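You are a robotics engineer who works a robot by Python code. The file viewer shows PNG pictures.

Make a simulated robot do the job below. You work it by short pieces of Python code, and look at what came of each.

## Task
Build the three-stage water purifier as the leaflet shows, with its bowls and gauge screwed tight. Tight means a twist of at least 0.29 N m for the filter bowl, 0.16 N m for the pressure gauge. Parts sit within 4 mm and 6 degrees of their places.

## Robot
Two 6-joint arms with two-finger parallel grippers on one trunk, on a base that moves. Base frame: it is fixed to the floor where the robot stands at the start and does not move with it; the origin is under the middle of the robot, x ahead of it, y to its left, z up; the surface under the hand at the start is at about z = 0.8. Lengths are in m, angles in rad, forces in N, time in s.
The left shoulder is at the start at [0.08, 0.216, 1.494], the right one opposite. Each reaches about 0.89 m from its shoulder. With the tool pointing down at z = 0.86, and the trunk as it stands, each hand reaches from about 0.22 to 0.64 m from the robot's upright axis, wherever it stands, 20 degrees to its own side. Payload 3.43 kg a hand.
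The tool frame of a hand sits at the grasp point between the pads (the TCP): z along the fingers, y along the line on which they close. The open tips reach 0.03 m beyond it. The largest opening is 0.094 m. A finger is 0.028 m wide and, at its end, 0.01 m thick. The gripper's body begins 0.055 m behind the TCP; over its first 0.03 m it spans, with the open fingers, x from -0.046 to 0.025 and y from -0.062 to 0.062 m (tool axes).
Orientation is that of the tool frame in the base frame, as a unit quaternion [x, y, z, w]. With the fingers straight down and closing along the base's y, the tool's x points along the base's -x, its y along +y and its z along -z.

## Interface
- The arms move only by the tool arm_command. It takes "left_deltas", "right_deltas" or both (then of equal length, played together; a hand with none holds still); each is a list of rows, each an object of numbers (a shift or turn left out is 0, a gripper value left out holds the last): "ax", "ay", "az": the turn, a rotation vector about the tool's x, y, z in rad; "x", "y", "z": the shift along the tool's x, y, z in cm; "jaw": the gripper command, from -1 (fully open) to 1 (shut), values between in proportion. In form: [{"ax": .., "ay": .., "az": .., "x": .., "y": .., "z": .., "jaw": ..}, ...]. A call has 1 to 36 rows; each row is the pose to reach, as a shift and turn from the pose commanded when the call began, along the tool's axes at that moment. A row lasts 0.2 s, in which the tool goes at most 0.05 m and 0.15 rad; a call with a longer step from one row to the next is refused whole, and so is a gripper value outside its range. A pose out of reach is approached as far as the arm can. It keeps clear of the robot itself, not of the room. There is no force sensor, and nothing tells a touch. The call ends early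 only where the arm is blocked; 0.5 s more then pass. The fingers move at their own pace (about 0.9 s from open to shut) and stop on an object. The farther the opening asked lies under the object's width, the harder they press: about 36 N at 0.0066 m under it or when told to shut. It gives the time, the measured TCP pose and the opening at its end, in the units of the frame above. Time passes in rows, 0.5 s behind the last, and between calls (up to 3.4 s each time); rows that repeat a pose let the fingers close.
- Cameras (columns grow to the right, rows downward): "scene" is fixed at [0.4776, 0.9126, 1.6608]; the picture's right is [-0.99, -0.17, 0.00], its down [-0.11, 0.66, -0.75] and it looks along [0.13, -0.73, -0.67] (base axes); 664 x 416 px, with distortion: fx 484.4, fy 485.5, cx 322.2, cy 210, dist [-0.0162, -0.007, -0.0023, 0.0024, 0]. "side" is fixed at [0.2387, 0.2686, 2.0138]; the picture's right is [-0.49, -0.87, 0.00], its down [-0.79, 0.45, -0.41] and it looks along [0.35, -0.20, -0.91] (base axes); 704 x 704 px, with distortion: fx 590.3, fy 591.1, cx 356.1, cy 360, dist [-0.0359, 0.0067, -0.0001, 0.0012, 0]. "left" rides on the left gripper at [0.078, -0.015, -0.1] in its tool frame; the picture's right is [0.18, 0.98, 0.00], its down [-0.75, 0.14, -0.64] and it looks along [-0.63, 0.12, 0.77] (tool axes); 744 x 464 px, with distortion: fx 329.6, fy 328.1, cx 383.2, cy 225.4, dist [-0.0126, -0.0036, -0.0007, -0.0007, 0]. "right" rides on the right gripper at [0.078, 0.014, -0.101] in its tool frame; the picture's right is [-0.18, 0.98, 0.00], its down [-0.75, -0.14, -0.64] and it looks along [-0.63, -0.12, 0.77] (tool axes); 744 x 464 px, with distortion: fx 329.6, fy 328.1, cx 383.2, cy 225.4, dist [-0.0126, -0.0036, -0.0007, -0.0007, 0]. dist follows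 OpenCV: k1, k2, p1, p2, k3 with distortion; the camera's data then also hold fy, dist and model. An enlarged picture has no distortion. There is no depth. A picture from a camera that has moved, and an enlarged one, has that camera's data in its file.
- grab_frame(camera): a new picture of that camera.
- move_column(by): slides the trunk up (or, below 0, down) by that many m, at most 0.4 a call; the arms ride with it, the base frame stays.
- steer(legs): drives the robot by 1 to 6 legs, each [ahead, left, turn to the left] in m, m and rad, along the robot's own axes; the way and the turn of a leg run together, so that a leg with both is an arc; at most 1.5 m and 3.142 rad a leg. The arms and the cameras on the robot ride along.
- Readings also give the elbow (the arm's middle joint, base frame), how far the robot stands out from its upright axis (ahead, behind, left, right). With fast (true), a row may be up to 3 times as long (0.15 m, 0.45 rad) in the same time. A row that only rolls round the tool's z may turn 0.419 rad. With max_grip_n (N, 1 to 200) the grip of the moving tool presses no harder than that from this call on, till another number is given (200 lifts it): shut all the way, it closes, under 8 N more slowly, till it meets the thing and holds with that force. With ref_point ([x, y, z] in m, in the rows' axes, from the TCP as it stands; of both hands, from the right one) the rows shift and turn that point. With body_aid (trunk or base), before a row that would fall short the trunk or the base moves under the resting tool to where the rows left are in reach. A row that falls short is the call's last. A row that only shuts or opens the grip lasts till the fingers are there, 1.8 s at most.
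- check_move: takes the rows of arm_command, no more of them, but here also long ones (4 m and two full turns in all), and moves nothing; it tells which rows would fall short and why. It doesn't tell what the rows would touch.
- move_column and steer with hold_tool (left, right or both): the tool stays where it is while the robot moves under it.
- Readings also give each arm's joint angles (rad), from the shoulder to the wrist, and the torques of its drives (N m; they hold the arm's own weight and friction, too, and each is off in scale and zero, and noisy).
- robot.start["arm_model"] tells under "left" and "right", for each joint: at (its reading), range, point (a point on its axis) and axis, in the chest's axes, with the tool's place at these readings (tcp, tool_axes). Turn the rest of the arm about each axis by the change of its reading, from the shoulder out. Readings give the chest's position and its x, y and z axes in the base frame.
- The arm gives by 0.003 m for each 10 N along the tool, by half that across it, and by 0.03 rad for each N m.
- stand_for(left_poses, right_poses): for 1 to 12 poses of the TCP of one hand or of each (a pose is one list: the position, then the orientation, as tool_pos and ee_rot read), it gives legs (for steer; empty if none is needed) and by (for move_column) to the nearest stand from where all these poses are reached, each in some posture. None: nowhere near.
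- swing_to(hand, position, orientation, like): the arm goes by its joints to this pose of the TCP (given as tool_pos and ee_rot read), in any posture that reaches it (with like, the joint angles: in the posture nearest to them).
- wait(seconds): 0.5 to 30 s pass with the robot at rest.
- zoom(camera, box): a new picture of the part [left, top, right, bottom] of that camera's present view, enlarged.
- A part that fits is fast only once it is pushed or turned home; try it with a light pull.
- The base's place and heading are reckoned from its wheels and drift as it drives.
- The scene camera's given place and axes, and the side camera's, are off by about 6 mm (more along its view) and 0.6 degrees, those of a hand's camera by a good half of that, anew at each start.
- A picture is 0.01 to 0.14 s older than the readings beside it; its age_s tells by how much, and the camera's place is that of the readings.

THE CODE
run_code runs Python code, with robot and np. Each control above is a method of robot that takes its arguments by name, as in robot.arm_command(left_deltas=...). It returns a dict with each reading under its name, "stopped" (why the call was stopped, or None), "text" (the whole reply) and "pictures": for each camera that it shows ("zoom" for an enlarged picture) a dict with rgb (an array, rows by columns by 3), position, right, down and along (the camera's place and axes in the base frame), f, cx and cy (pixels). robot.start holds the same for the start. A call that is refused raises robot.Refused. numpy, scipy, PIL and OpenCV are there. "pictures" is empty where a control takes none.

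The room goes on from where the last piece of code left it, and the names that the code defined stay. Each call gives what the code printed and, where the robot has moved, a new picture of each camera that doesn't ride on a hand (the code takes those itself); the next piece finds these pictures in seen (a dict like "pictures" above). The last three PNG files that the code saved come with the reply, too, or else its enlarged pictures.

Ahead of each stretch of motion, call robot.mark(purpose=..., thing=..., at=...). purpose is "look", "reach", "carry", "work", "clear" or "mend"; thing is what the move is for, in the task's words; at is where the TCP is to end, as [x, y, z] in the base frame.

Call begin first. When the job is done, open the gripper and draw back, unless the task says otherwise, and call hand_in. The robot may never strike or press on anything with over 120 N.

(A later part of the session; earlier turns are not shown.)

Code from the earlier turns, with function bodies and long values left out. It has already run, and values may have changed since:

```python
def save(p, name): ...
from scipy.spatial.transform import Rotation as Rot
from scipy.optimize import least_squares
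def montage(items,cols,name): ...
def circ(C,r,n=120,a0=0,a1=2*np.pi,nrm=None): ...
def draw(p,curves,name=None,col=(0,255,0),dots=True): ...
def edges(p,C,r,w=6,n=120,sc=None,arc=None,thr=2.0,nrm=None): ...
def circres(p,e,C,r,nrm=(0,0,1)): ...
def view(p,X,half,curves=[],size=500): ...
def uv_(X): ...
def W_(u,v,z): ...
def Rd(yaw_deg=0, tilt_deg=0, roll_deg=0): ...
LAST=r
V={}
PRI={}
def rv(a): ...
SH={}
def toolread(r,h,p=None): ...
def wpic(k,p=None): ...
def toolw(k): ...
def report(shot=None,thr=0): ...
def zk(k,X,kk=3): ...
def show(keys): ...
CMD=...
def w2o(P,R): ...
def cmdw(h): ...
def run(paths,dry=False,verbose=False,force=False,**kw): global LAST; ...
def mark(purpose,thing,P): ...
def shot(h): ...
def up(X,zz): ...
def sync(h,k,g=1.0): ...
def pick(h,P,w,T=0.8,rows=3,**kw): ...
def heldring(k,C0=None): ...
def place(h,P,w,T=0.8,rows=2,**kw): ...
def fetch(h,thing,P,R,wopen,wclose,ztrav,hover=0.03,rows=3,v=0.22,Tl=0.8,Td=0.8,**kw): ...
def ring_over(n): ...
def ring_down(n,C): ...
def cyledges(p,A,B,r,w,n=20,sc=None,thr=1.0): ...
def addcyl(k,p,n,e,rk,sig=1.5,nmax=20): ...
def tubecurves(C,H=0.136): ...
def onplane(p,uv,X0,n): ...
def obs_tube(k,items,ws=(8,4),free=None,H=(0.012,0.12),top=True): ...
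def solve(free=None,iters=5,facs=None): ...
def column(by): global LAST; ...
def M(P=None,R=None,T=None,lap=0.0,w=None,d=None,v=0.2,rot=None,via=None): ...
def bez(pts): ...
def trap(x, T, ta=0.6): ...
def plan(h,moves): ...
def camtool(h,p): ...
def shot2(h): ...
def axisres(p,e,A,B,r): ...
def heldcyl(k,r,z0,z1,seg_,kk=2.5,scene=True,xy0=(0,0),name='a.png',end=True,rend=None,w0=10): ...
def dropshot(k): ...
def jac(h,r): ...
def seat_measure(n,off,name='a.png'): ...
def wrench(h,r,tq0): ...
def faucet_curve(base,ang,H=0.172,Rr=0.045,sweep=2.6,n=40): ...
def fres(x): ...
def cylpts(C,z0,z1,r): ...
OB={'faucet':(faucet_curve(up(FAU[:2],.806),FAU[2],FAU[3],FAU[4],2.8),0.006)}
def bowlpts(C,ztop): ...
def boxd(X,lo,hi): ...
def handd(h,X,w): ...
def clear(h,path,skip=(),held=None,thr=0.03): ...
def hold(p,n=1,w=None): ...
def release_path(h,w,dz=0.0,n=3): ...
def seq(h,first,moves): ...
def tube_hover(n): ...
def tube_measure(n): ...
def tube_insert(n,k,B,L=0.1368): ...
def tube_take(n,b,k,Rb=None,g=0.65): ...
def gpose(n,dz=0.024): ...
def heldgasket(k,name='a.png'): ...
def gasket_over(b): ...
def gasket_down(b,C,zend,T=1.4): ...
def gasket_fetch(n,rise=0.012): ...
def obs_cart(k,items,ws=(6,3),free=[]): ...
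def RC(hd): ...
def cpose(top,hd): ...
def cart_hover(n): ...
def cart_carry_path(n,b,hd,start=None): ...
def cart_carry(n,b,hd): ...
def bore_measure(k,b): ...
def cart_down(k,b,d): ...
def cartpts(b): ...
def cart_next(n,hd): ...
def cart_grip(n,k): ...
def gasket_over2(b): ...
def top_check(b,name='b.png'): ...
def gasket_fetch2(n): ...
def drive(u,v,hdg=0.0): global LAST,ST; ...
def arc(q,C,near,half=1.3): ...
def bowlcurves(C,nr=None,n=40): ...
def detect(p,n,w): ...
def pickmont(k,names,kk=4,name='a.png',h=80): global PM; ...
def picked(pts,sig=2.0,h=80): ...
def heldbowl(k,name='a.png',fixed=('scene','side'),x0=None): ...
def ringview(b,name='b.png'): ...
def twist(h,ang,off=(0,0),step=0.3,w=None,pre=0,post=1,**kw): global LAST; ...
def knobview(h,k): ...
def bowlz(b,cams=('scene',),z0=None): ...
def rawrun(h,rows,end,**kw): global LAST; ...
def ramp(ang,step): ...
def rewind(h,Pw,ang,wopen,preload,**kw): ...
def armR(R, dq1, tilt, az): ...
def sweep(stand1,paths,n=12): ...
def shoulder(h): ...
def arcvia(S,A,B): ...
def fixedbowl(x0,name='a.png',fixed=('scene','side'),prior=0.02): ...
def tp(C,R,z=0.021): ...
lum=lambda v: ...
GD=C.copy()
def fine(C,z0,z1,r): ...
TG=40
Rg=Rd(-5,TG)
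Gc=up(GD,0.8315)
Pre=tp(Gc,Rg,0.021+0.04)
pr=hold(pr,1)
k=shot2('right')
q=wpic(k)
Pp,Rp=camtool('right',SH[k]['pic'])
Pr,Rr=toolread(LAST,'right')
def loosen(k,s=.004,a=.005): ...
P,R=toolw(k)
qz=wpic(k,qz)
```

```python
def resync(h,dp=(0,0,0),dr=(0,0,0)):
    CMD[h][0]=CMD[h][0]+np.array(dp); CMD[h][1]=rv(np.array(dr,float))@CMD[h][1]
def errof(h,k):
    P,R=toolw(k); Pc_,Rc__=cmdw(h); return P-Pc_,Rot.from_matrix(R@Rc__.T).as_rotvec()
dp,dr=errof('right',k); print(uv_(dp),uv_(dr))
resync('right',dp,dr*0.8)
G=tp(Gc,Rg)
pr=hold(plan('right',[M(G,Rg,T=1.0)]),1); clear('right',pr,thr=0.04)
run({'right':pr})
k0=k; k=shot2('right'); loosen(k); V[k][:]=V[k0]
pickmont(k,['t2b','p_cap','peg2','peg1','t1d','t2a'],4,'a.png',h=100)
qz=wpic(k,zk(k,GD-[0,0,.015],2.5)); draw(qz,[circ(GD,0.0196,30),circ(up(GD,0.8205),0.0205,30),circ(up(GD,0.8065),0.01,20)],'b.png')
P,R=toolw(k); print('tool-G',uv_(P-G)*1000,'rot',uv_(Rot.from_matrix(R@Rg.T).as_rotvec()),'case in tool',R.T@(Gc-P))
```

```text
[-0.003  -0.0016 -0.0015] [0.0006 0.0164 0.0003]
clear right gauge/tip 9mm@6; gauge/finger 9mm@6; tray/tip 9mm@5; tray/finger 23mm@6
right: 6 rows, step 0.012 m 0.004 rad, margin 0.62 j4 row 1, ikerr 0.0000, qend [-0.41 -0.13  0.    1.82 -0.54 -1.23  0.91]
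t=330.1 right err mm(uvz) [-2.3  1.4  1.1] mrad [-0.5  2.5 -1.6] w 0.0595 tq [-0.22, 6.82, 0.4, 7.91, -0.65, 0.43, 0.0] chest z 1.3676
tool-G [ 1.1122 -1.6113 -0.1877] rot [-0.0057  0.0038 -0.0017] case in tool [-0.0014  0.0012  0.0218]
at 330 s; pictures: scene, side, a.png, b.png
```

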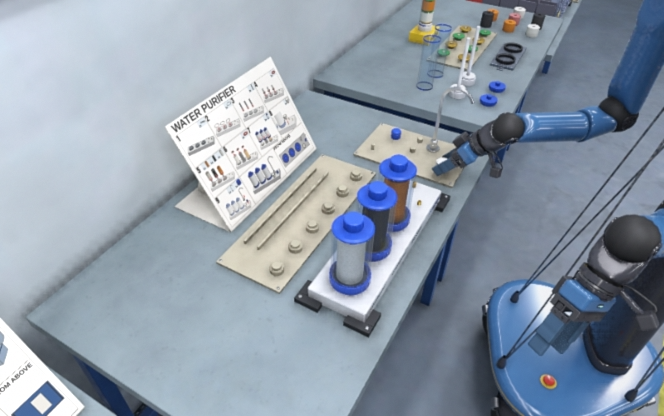

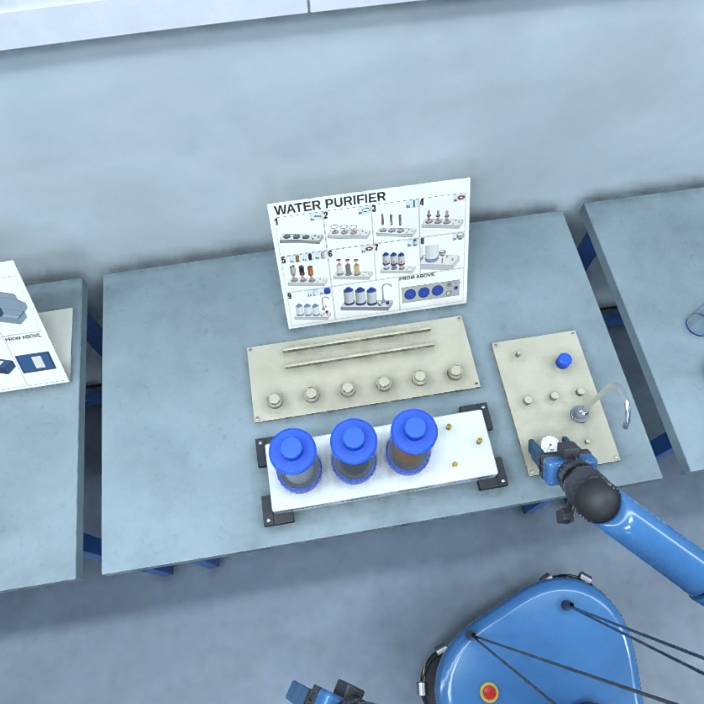

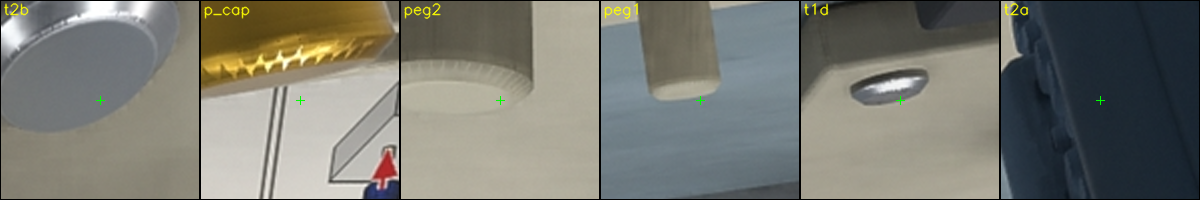

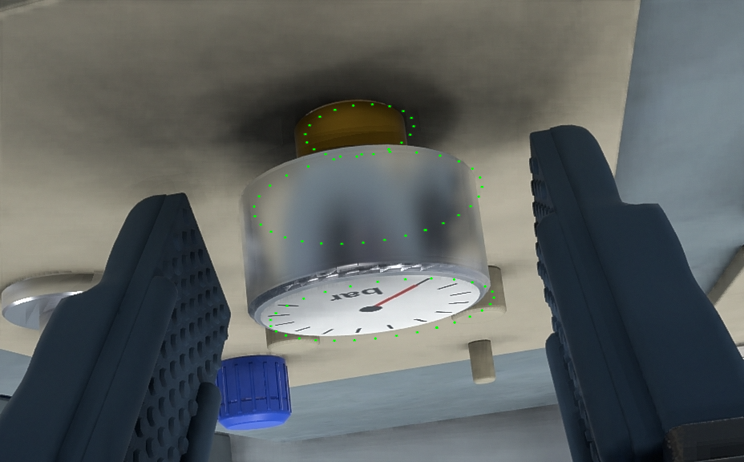

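```python
picked([(68,76),None,(468,96),(684,92),(890,92),None],sig=3.0,h=100); solve([k],5); report(k)
P,R=toolw(k); print('tool-G',uv_(P-G)*1000,'rot',uv_(Rot.from_matrix(R@Rg.T).as_rotvec()),'case in tool',R.T@(Gc-P))
brass=lambda v:(v[...,0]-v[...,2])/(v.sum(-1)+30)*300
GEO=dict(rd=0.0196,rc=0.0206,hc=0.0205,rs=0.0098,hs=0.0345)
def gaugefit(pics,x0,tiltsig=0.03,ws=(14,6,3),name='b.png',stem=True,possig=None,tilt0=None,size=560):
    x=np.array(x0,float); t0=x[3:].copy() if tilt0 is None else np.array(tilt0); p0=x[:3].copy(); g=GEO
    def nrm(y): n=np.r_[y[3:5],1]; return n/np.linalg.norm(n)
    for w in ws:
        n=nrm(x); C=x[:3]; E=[]
        for q in pics:
            hand=q['shot'] not in('scene','side'); ww=w if hand else max(2.5,w*0.5)
            E.append((q,'c',edges(q,C,g['rd'],ww,40,lum,arc(q,C,0,1.2) if hand else None,3,nrm=n),0,g['rd']))
            if q['shot']!='side':
                c=C-n*g['hc']; E.append((q,'c',edges(q,c,g['rc'],ww,30,None,arc(q,c,1,1.0),2,nrm=n),g['hc'],g['rc']))
            if hand:
                E.append((q,'a',cyledges(q,C-n*0.003,C-n*0.018,g['rc'],ww,14,None,1.5),0,g['rc']))
                if stem:
                    c=C-n*g['hs']; E.append((q,'c',edges(q,c,g['rs'],ww,20,brass,arc(q,c,1,1.1),1.5,nrm=n),g['hs'],g['rs']))
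                    E.append((q,'a',cyledges(q,C-n*0.029,C-n*0.033,g['rs'],ww,8,brass,1.5),0,g['rs']))
        E=[e for e in E if len(e[2])>1]
        def parts(y):
            n=nrm(y); return [circres(q,e,y[:3]-n*dz,r,n) if t=='c' else axisres(q,e,y[:3],y[:3]-n*0.03,r) for q,t,e,dz,r in E]
        s=least_squares(lambda y:np.concatenate(parts(y)+[(y[3:]-t0)/tiltsig]+([(y[:3]-p0)/possig] if possig else [])),x,loss='cauchy',f_scale=max(1,w/4),x_scale=.001); x=s.x
    n=nrm(x); C=x[:3]
    print('gauge fit',[(e[0]['shot'][:3],len(r_),int((np.abs(r_)<1.2).sum())) for e,r_ in zip(E,parts(x))])
    cur=[circ(C,g['rd'],30,nrm=n),circ(C-n*g['hc'],g['rc'],30,nrm=n),circ(C-n*g['hs'],g['rs'],16,nrm=n)]
    montage([view(q,C-n*0.02,.036,cur,size)['im'] for q in pics],len(pics),name)
    return C,n
qz=wpic(k,qz); C,n=gaugefit([qz],np.r_[GD,0,0]); print(uv_(C-GD)*1000,uv_(n),'case centre in tool',R.T@(C-n*0.0095-P),'axis in tool',R.T@n,np.degrees(np.arctan2(-(R.T@n)[0],-(R.T@n)[2])))
```

```text
sh89/t2b:0.2 sh89/peg2:0.6 sh89/peg1:0.5 sh89/t1d:0.1
tool-G [-0.1362 -0.2604  0.1421] rot [-0.0032  0.0033 -0.0014] case in tool [-0.0002 -0.0001  0.0213]
gauge fit [('sh8', 40, 40), ('sh8', 30, 25), ('sh8', 6, 6), ('sh8', 12, 4), ('sh8', 14, 14)]
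[ 0.562   1.0027 -0.9593] [-0.0008 -0.0131  0.9999] case centre in tool [-0.0005 -0.0006  0.0228] axis in tool [-0.63    0.0026 -0.7766] 39.050146873426975
at 330 s; pictures: b.png
```

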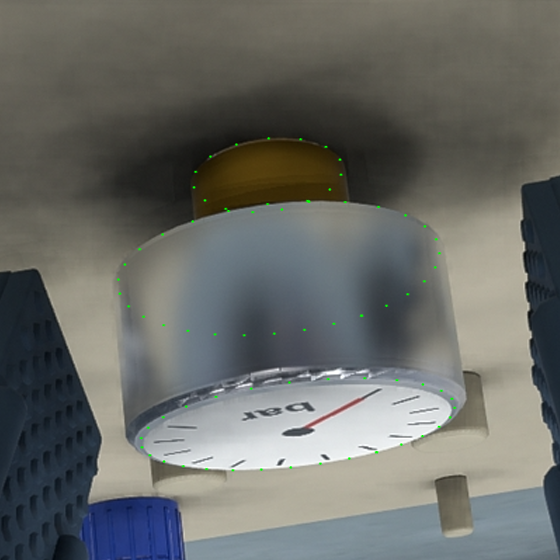

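```python
n=np.array([0,0,1.]); q=qz
e=edges(q,GD,0.0196,5,40,lum,arc(q,GD,0,1.2),3); s=least_squares(lambda x:circres(q,e,GD+[0,0,x[1]],x[0]),[.0196,0],loss='cauchy',x_scale=.001); print('dial',s.x)
c=GD-n*0.0205; e=edges(q,c,0.0206,5,30,None,arc(q,c,1,1.0),2); s=least_squares(lambda x:circres(q,e,GD-[0,0,x[1]],x[0]),[.0206,.0205],loss='cauchy',x_scale=.001); print('case bottom',s.x)
e=cyledges(q,GD-n*0.003,GD-n*0.018,0.0212,5,14,None,1.5); print('case side',axisres(q,e,GD,GD-n*.03,0.021).round(1))
c=GD-n*0.0345; e=edges(q,c,0.0098,5,20,brass,arc(q,c,1,1.1),1.5); s=least_squares(lambda x:circres(q,e,GD-[0,0,x[1]],x[0]),[.0098,.0345],loss='cauchy',x_scale=.001); print('stem',s.x)
e=cyledges(q,GD-n*0.029,GD-n*0.033,0.01,5,8,brass,1.5); print('stem side',axisres(q,e,GD,GD-n*.03,0.01).round(1))
KG0=k; QG0=qz
P,R=cmdw('right')
mark('carry','pressure gauge',tp(up(V['p_gau'],0.872),Rd(140,TG)))
run({'right':[(P,R,0.0)]*2},max_grip_n=18)
print(LAST['right_gripper_width'])
if abs(LAST['right_gripper_width']-0.0415)<0.003:
    tq0=np.array(LAST['right_joint torques'])
    run({'right':plan('right',[M(d=[0,0,0.03],T=1.0)])}); OB.pop('gauge')
    k=shot2('right'); loosen(k); P,R=toolw(k)
    qz=wpic(k,zk(k,P+R@[0,0,0.025],2.5)); C,n=gaugefit([qz],np.r_[P+R@(toolw(KG0)[1].T@(GD-toolw(KG0)[0])),0,0]); print('case centre in tool',R.T@(C-n*0.0095-P),'axis in tool',R.T@n,np.degrees(np.arctan2(-(R.T@n)[0],-(R.T@n)[2])))
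    save(SH[k]['pic'],'a.png')
```

```text
dial [ 0.0192 -0.0004]
case bottom [0.0203 0.0212]
case side [ 3.1  2.6  2.6  2.6  2.6  2.1  2.6  2.1  2.1  2.6  2.1 -1.8 -1.8 -1.8 -2.3 -1.8 -2.3 -2.3 -2.3 -2.3 -2.3 -1.3 -1.3 -1.3 -1.3 -1.8 -1.8 -1.8]
stem [0.0102 0.0341]
stem side [ 0.5 -0.  -0.5 -0.  -0.   0.5 -3.4 -2.9 -3.4 -3.4 -2.9 -3.4]
right: 2 rows, step 0.000 m 0.000 rad, margin 0.74 j4 row 1, ikerr 0.0000, qend [-0.41 -0.13  0.    1.82 -0.54 -1.23  0.91]
t=332.2 right err mm(uvz) [-2.3  1.   1.3] mrad [-10.    0.6  -3.1] w 0.0408 tq [-0.5, 5.5, 0.41, 6.66, -0.32, 0.46, 0.08] chest z 1.3677
0.0408
right: 5 rows, step 0.009 m 0.000 rad, margin 0.65 j4 row 5, ikerr 0.0000, qend [-0.41 -0.13  0.    1.91 -0.52 -1.32  0.86]
t=333.5 right err mm(uvz) [-2.7  1.7  1.3] mrad [-8.7  1.8 -1.5] w 0.0408 tq [-0.05, 6.93, 0.54, 8.13, -0.76, 0.54, 0.07] chest z 1.3676
gauge fit [('sh9', 40, 39), ('sh9', 29, 22), ('sh9', 10, 7), ('sh9', 20, 20), ('sh9', 14, 11)]
case centre in tool [-0.0006 -0.0003  0.0236] axis in tool [-0.6265  0.0024 -0.7794] 38.79082674737267
at 334 s; pictures: scene, side, b.png, a.png
```

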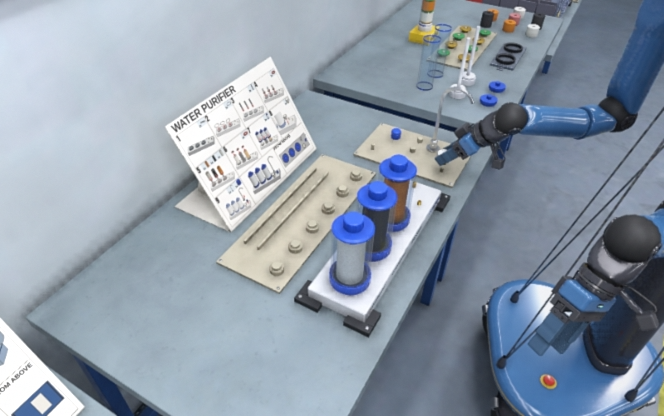

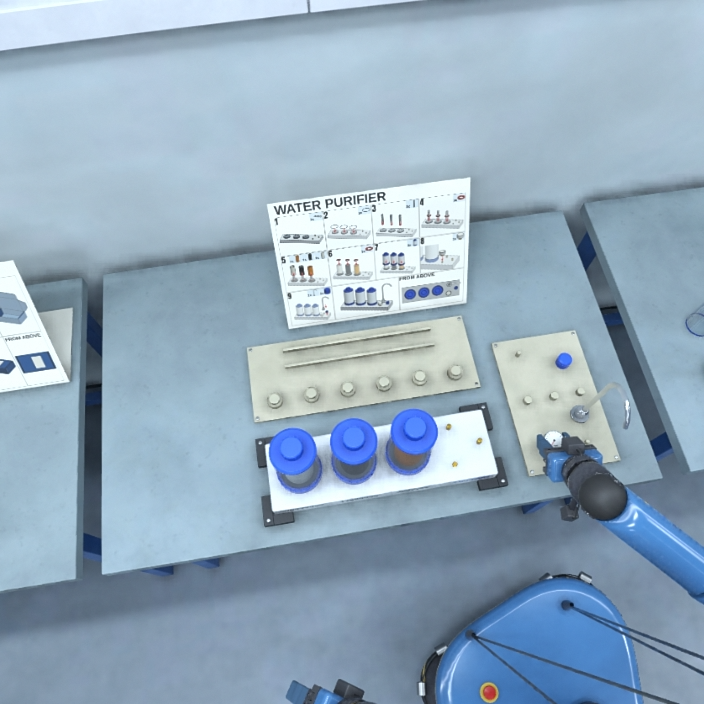

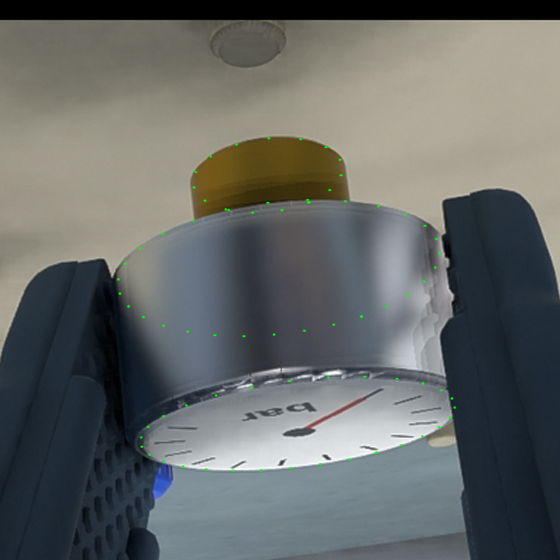

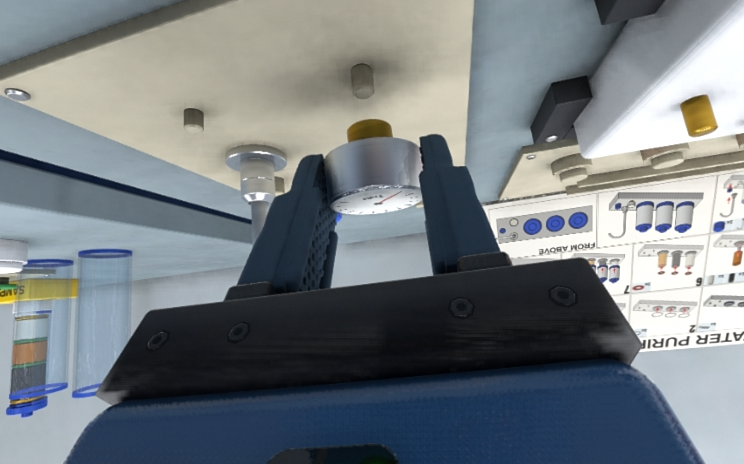

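```python
def planref(h,o,moves,first=None):
    o=np.array(o,float); old=[x.copy() if hasattr(x,'copy') else x for x in CMD[h]]
    if first: po,ro=w2o(first[-1][0],first[-1][1]); CMD[h]=[po,ro,first[-1][2]]
    CMD[h]=[CMD[h][0]+CMD[h][1]@o,CMD[h][1],CMD[h][2]]
    try: p=plan(h,moves)
    finally: CMD[h]=old
    return (first or [])+[(a-r@o,r,w) for a,r,w in p]
OG=np.array([-0.0003,0.0001,0.0218]); TG=39.6
P,R=cmdw('right'); A=P+R@OG; Hc=up(V['p_gau'],V['p_gau'][2]+0.025+0.008)
pr=planref('right',OG,[M(Hc,via=[A+W_(-0.03,0,0.06),Hc+W_(0.04,-0.005,0.04)],T=3.4),M(R=Rd(140,TG),lap=3.2,T=4.2)])
pr=hold(pr,1)
run({'right':pr},dry=True); clear('right',pr,held=(OG,0.021,-0.025,0.01),thr=0.06)
```

```text
right: 23 rows, step 0.016 m 0.141 rad, margin 0.27 j6 row 22, ikerr 0.0000, qend [-0.23  0.65  0.    0.9   0.67 -1.74 -1.81]
CHECK every row is in reach
clear right M3/body 16mm@22; manifold/held 21mm@18; ports/held 29mm@13; tray/held 30mm@1; manifold/tip 30mm@17; M3/held 31mm@19; M3/tip 35mm@18; M3/finger 36mm@22; tray/tip 40mm@1; faucet/body 40mm@1; ports/tip 42mm@13; manifold/finger 44mm@18; faucet/forearm 47mm@17; ports/finger 47mm@15; M3/mount 48mm@22; tray/finger 53mm@1
at 334 s; pictures: scene, side
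```

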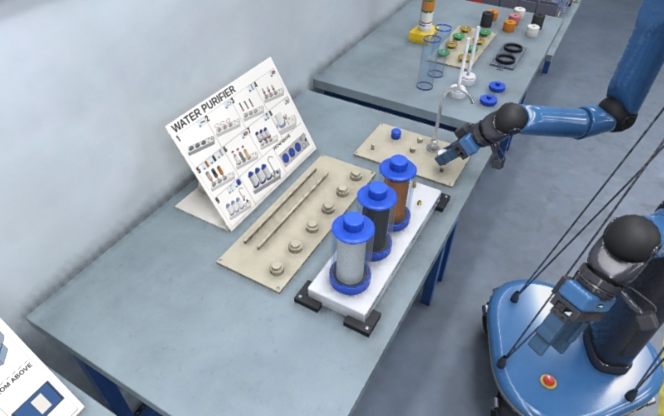

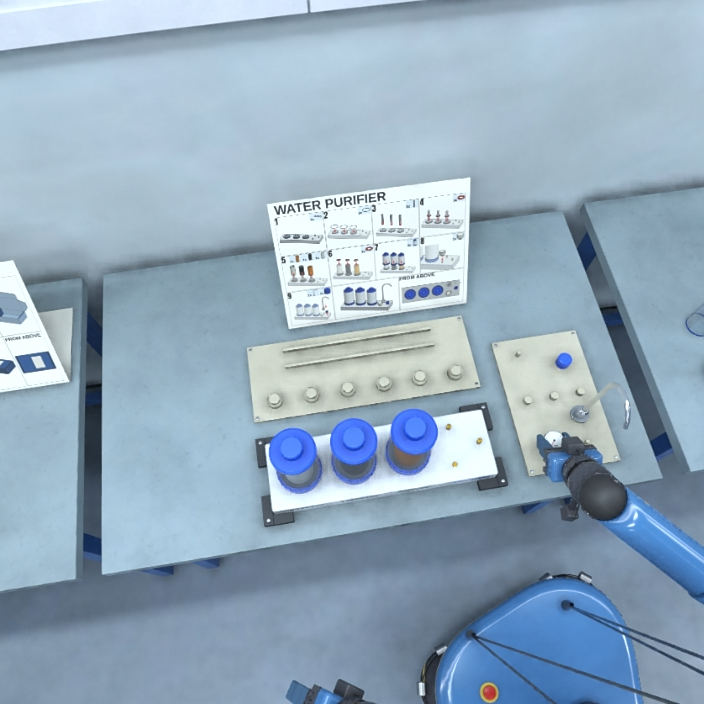

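```python
run({'right':pr})
k=shot2('right'); loosen(k); P,R=toolw(k)
print('ref-Hc (reading)',uv_(P+R@OG-Hc)*1000)
Cg=P+R@OG+[0,0,0.0095]
qz=wpic(k,zk(k,Cg-[0,0,0.03],2.2)); draw(qz,[circ(V['p_gau'],0.005,16),circ(up(V['p_gau'],0.8385),0.005,16),circ(Cg-[0,0,.0345],0.0098,16)],'a.png')
qs=wpic('scene',zk('scene',Cg-[0,0,.02],6)); qd=wpic('side',zk('side',Cg-[0,0,.02],6))
C,n=gaugefit([qs,qd],np.r_[Cg,0,0]); print('dial - port',uv_(C-V['p_gau'])*1000,'stem end - port',uv_(C-n*0.0345-V['p_gau'])*1000,uv_(n))
save(SH[k]['pic'],'c.png')
```

```text
right: 23 rows, step 0.016 m 0.141 rad, margin 0.27 j6 row 22, ikerr 0.0000, qend [-0.23  0.65  0.    0.9   0.67 -1.74 -1.81]
t=338.3 right err mm(uvz) [-1.7  2.2 -1.3] mrad [-6.1  4.9  0.5] w 0.0408 tq [0.34, 18.93, 0.37, 6.9, 0.84, -0.3, 0.01] chest z 1.3676
ref-Hc (reading) [-2.2012  1.78   -0.3114]
gauge fit [('sce', 25, 21), ('sce', 30, 28), ('sid', 39, 31)]
dial - port [-0.274   3.7401 40.6669] stem end - port [-0.788   4.7949  6.1868] [ 0.0149 -0.0306  0.9994]
at 338 s; pictures: scene, side, a.png, b.png, c.png
```

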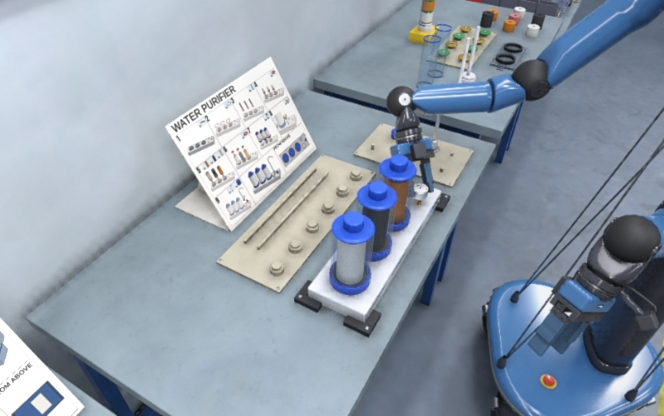

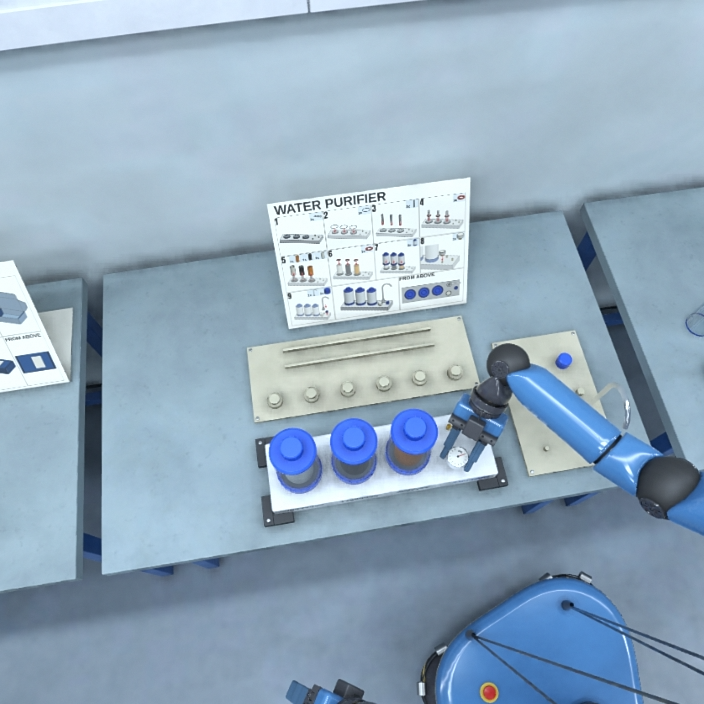

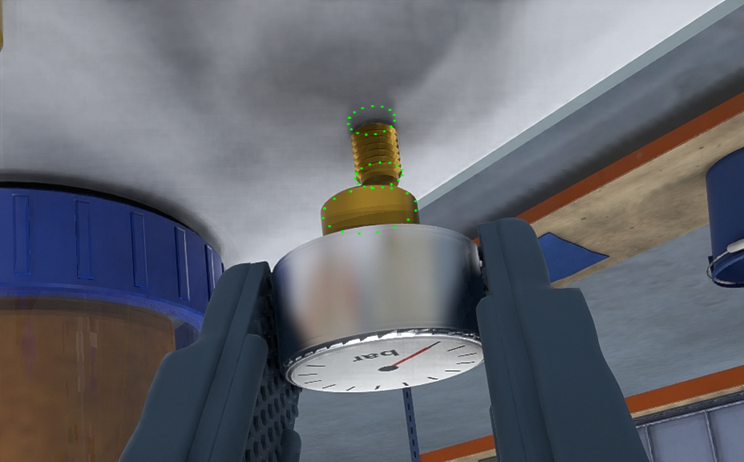

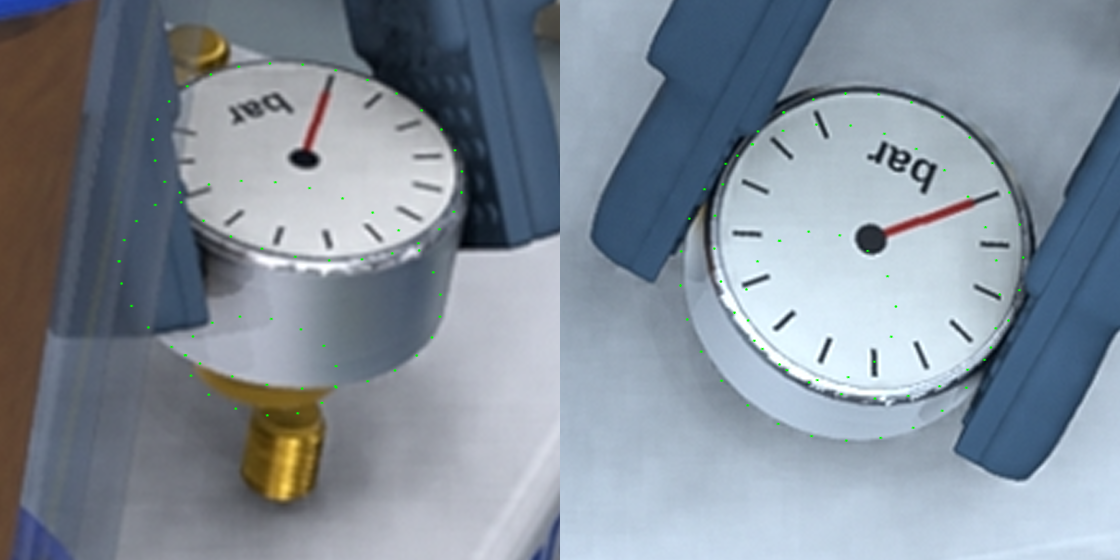

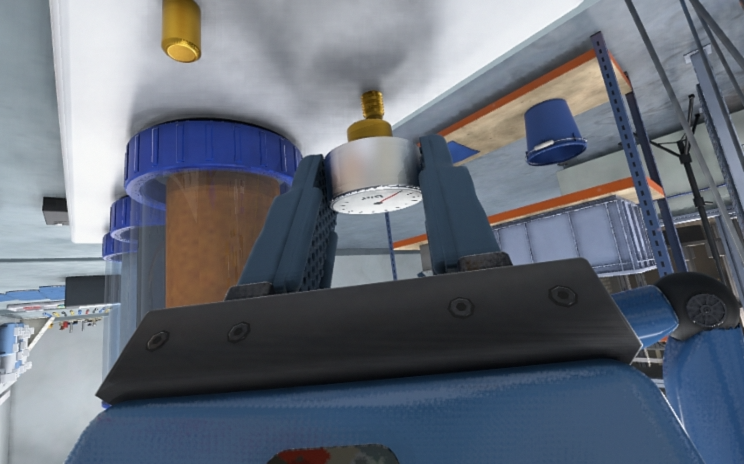

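```python
def lateral(q,X,z0,z1,r,w,sc,thr=1.5,n=12):
    # signed sideways offset (m, along the picture's horizontal normal) and radius of an upright cylinder near X
    d=(np.array(X)-q['position'])*[1,1,0]; d/=np.linalg.norm(d); e2=np.cross(d,[0,0,1.]); o=0
    for ww in(w,max(3,w/2),3):
        e=cyledges(q,up(X,z0)+e2*o,up(X,z1)+e2*o,r,ww,n,sc,thr)
        s=least_squares(lambda x:axisres(q,e,up(X,z0)+e2*x[0],up(X,z1)+e2*x[0],x[1]),[o,r],loss='cauchy',x_scale=.001); o,r=s.x
    return o,r,e2,len(e),np.median(np.abs(s.fun))
pg=V['p_gau']
for nm,q in(('hand',qz),('scene',qs)):
    o,r,e2,ne,md=lateral(q,pg,0.842,0.850,0.0048,8,brass); print(nm,'port',round(o*1000,2),round(r*1000,2),uv_(e2),ne,md.round(2))
o,r,e2,ne,md=lateral(qz,Cg,Cg[2]-0.033,Cg[2]-0.029,0.0098,8,brass); print('hand stem',round(o*1000,2),round(r*1000,2),uv_(e2),ne,md.round(2),'Cg-pg along e2',((Cg-pg)@e2*1000).round(2))
C,n=gaugefit([qs,qd],np.r_[C,0,0],tiltsig=0.003); print('dial - port',uv_(C-pg)*1000,'stem end - port',uv_(C-n*0.0345-pg)*1000,uv_(n))
qp=view(qs,C-[0,0,.035],.018,[circ(pg,0.0048,16),circ(up(pg,0.8385),0.0048,16),circ(C-n*0.0341,0.0098,24)],560)['im']
qh=view(qz,pg,.018,[circ(pg,0.0048,16),circ(up(pg,0.8385),0.0048,16),circ(C-n*0.0341,0.0098,24)],560)['im']
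montage([qp,qh],2,'a.png')
print('tool rot err',uv_(Rot.from_matrix(toolw(k)[1]@Rd(140,TG).T).as_rotvec()))
```

```text
hand port -0.02 4.76 [-0.6994  0.7148 -0.    ] 24 0.03
scene port -0.22 4.6 [ 0.2548 -0.967   0.    ] 24 0.04
hand stem 0.11 9.85 [-0.6846  0.729  -0.    ] 18 0.06 Cg-pg along e2 2.8
gauge fit [('sce', 28, 20), ('sce', 28, 28), ('sid', 39, 31)]
dial - port [-0.3766  3.7709 40.8226] stem end - port [-0.4313  3.7879  6.3226] [ 0.0016 -0.0005  1.    ]
tool rot err [-0.0021 -0.0055  0.0004]
at 338 s; pictures: b.png, a.png
```

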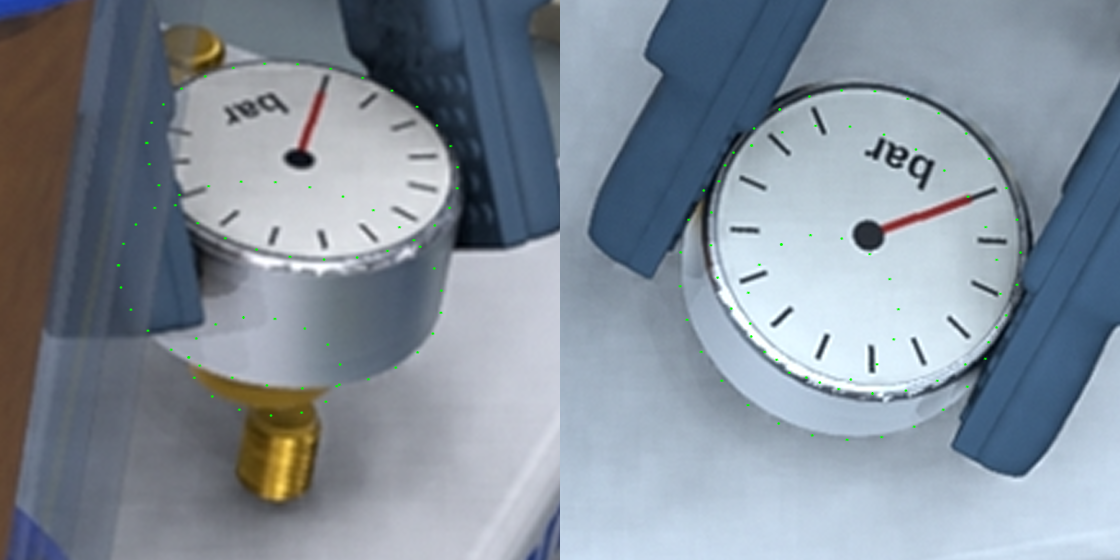

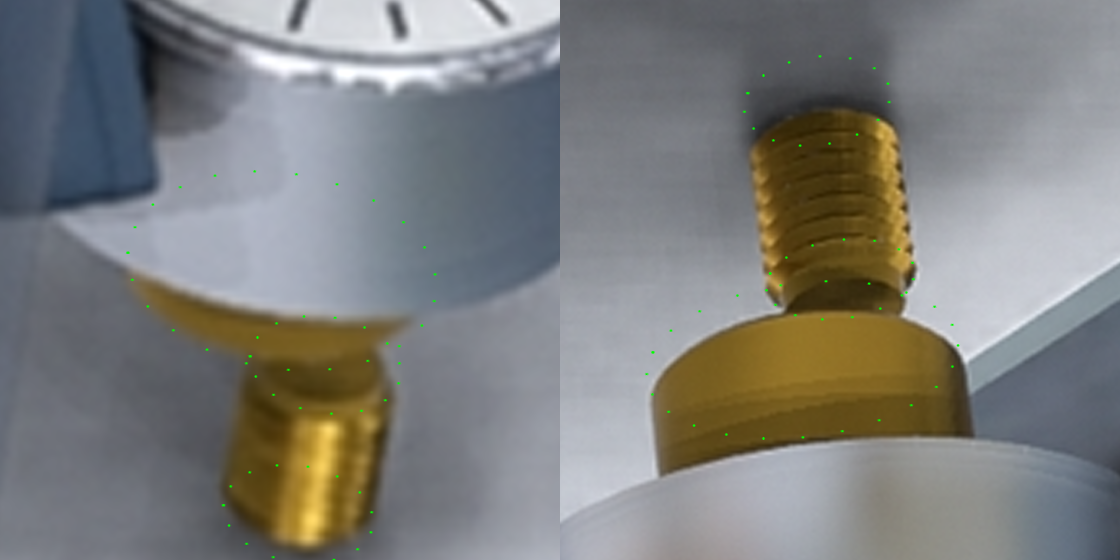

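```python
def gmeasure(C0,name='b.png',hand=True,stemz=(0.033,0.029),portz=(0.842,0.850)):
    global k,qz,qs,qd
    k=shot2('right'); loosen(k); P,R=toolw(k)
    qs=wpic('scene',zk('scene',C0-[0,0,.02],6)); qd=wpic('side',zk('side',C0-[0,0,.02],6))
    C,n=gaugefit([qs,qd],np.r_[C0,0,0],tiltsig=0.003,name=name); print('dial - port',uv_(C-pg)*1000,'stem end - port top',uv_(C-n*0.0345-pg)*1000)
    Cg=P+R@OG+[0,0,0.0095]; print('by reading',uv_(Cg-pg)*1000,'cmd',uv_(cmdw('right')[0]+cmdw('right')[1]@OG+[0,0,.0095]-pg)*1000)
    qz=wpic(k,zk(k,Cg-[0,0,0.028],2.4))
    if hand:
        o1,r1,e2,ne,md=lateral(qz,pg,*portz,0.0048,14,brass); o2,r2,e3,ne2,md2=lateral(qz,Cg,Cg[2]-stemz[0],Cg[2]-stemz[1],0.0098,8,brass)
        print('hand lateral stem-port',round(((Cg+e3*o2-pg-e2*o1)@e2)*1000,2),'along',uv_(e2).round(2),'r',round(r1*1000,2),round(r2*1000,2),ne,ne2)
    save(qz,'a.png'); return C
run({'right':hold(plan('right',[M(d=W_(0.0004,-0.00365,-0.004),T=0.8)]),1)})
C=gmeasure(pg+[0,0,0.037])
```

```text
right: 5 rows, step 0.002 m 0.000 rad, margin 0.27 j6 row 1, ikerr 0.0000, qend [-0.23  0.64  0.    0.91  0.67 -1.73 -1.81]
t=339.3 right err mm(uvz) [-2.6  1.5 -1.5] mrad [-6.1  4.   0.2] w 0.0408 tq [0.0, 18.99, -0.01, 6.96, 0.72, -0.29, 0.02] chest z 1.3676
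gauge fit [('sce', 24, 15), ('sce', 27, 27), ('sid', 37, 34)]
dial - port [ 0.5428 -0.1286 36.5731] stem end - port top [ 0.4866 -0.0982  2.0732]
by reading [-0.7668 -0.8963 38.3106] cmd [ 0.4  -3.65 38.5 ]
hand lateral stem-port -0.46 along [-0.68  0.73 -0.  ] r 4.8 9.88 24 18
at 339 s; pictures: scene, side, b.png, a.png
```

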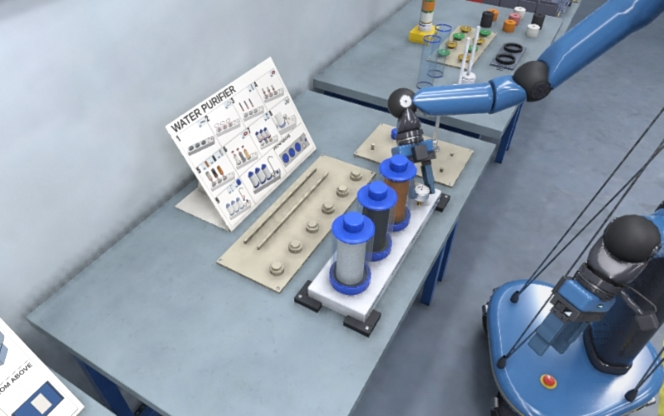

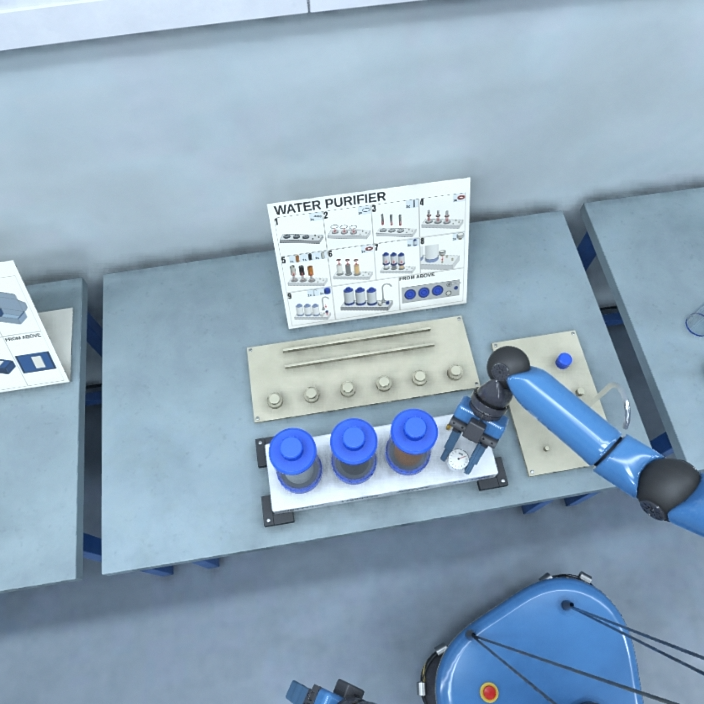

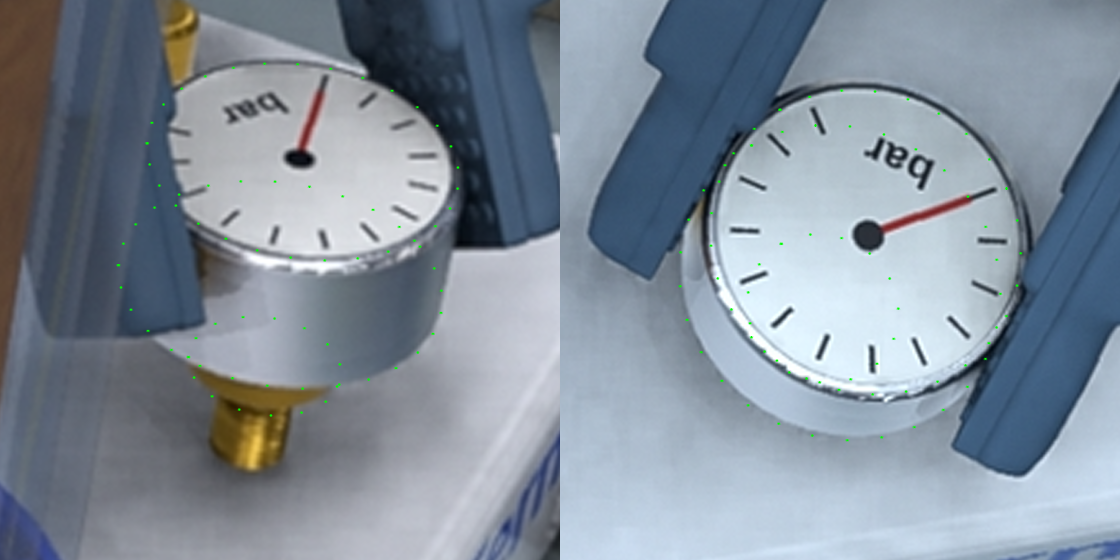

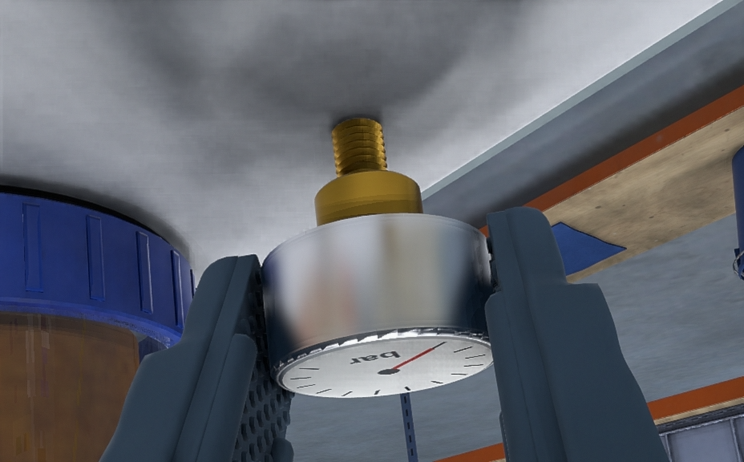

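```python
tq0=np.array(LAST['right_joint torques'])
run({'right':hold(plan('right',[M(d=W_(-0.0004,0.0002,0),T=0.4),M(d=[0,0,-0.0085],T=1.0,lap=0.4)]),1)})
print('wrench',wrench('right',LAST,tq0))
C=gmeasure(pg+[0,0,0.032],portz=(0.842,0.846))
```

```text
right: 6 rows, step 0.003 m 0.000 rad, margin 0.28 j6 row 1, ikerr 0.0000, qend [-0.23  0.65  0.    0.87  0.67 -1.71 -1.83]
t=340.6 right err mm(uvz) [-3.2  2.  -1.3] mrad [-6.2  4.3  0.2] w 0.0408 tq [-0.29, 18.89, 0.08, 7.63, 0.79, -0.04, 0.05] chest z 1.3676
wrench [-3.95 -0.09  1.88 -0.1  -0.9  -0.64]
gauge fit [('sce', 24, 15), ('sce', 29, 29), ('sid', 39, 31)]
dial - port [-0.537  -0.4028 28.4842] stem end - port top [-0.599  -0.3812 -6.0158]
by reading [-2.119  -1.7263 28.4692] cmd [-0.   -3.45 30.  ]
hand lateral stem-port -0.31 along [-0.69  0.73 -0.  ] r 7.62 9.87 8 17
at 341 s; pictures: scene, side, b.png, a.png
```

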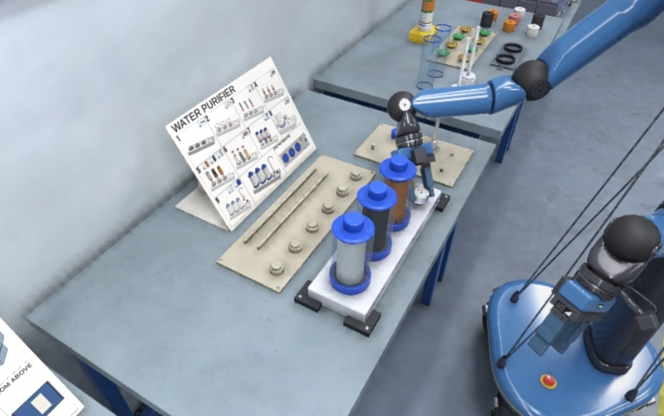

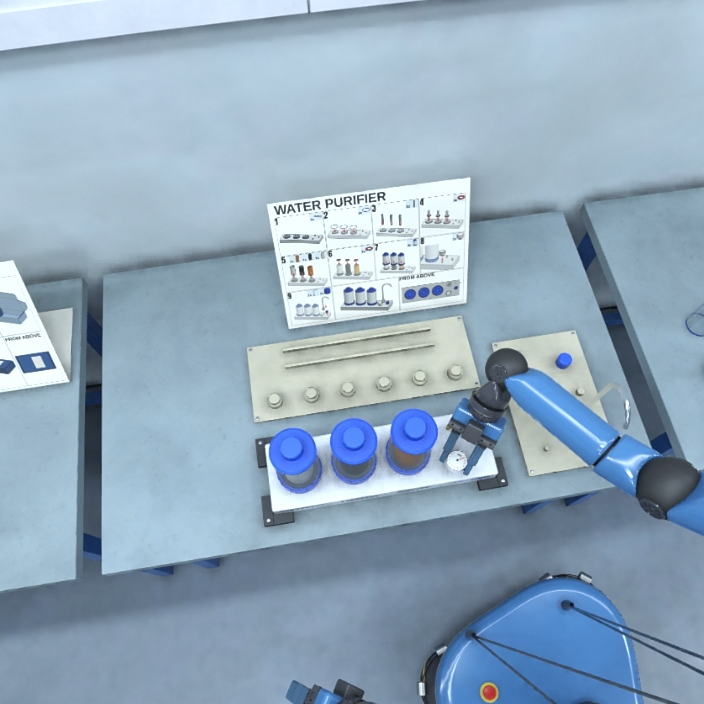

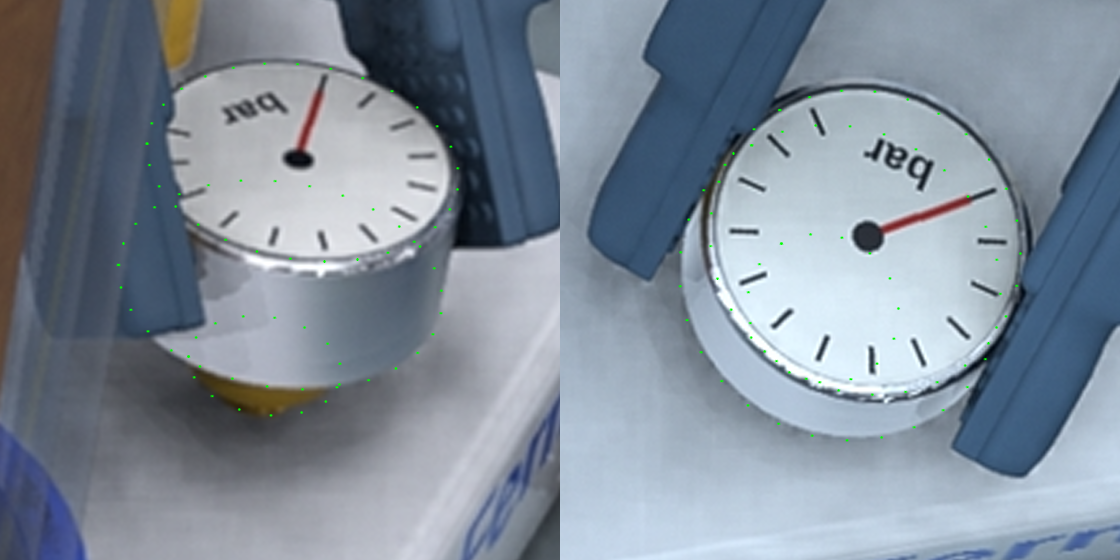

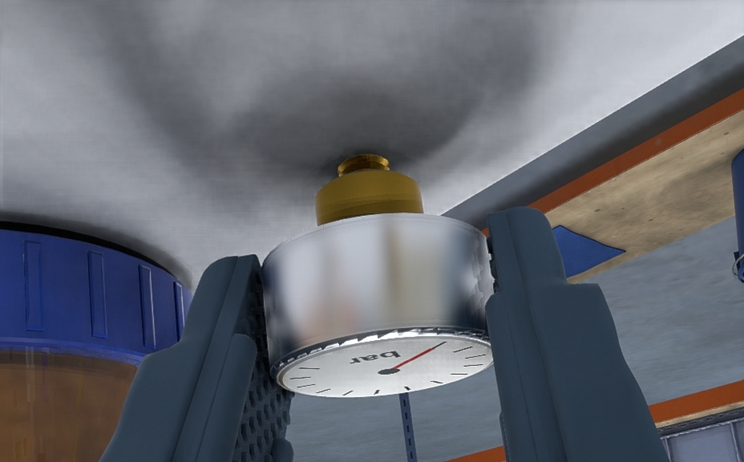

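```python
tq0=np.array(LAST['right_joint torques'])
run({'right':hold(plan('right',[M(d=W_(0.0003,0.0002,-0.004),T=0.6)]),1)})
print('wrench',wrench('right',LAST,tq0))
C=gmeasure(pg+[0,0,0.027],hand=False)
```

```text
right: 4 rows, step 0.002 m 0.000 rad, margin 0.30 j6 row 1, ikerr 0.0000, qend [-0.23  0.65  0.    0.85  0.66 -1.69 -1.84]
t=341.5 right err mm(uvz) [-2.5  2.2  1.4] mrad [-3.7  3.5 -0.3] w 0.0408 tq [0.06, 16.74, 0.35, 5.49, 0.08, 0.15, -0.02] chest z 1.3685
wrench [ 6.78  0.88 -8.36  0.17  1.21  0.88]
gauge fit [('sce', 20, 14), ('sce', 29, 28), ('sid', 39, 33)]
dial - port [ 0.0036 -0.1841 26.755 ] stem end - port top [-0.0456 -0.1553 -7.7449]
by reading [-1.0935 -2.457  27.8669] cmd [ 0.3  -3.25 26.  ]
at 342 s; pictures: scene, side, b.png, a.png
```

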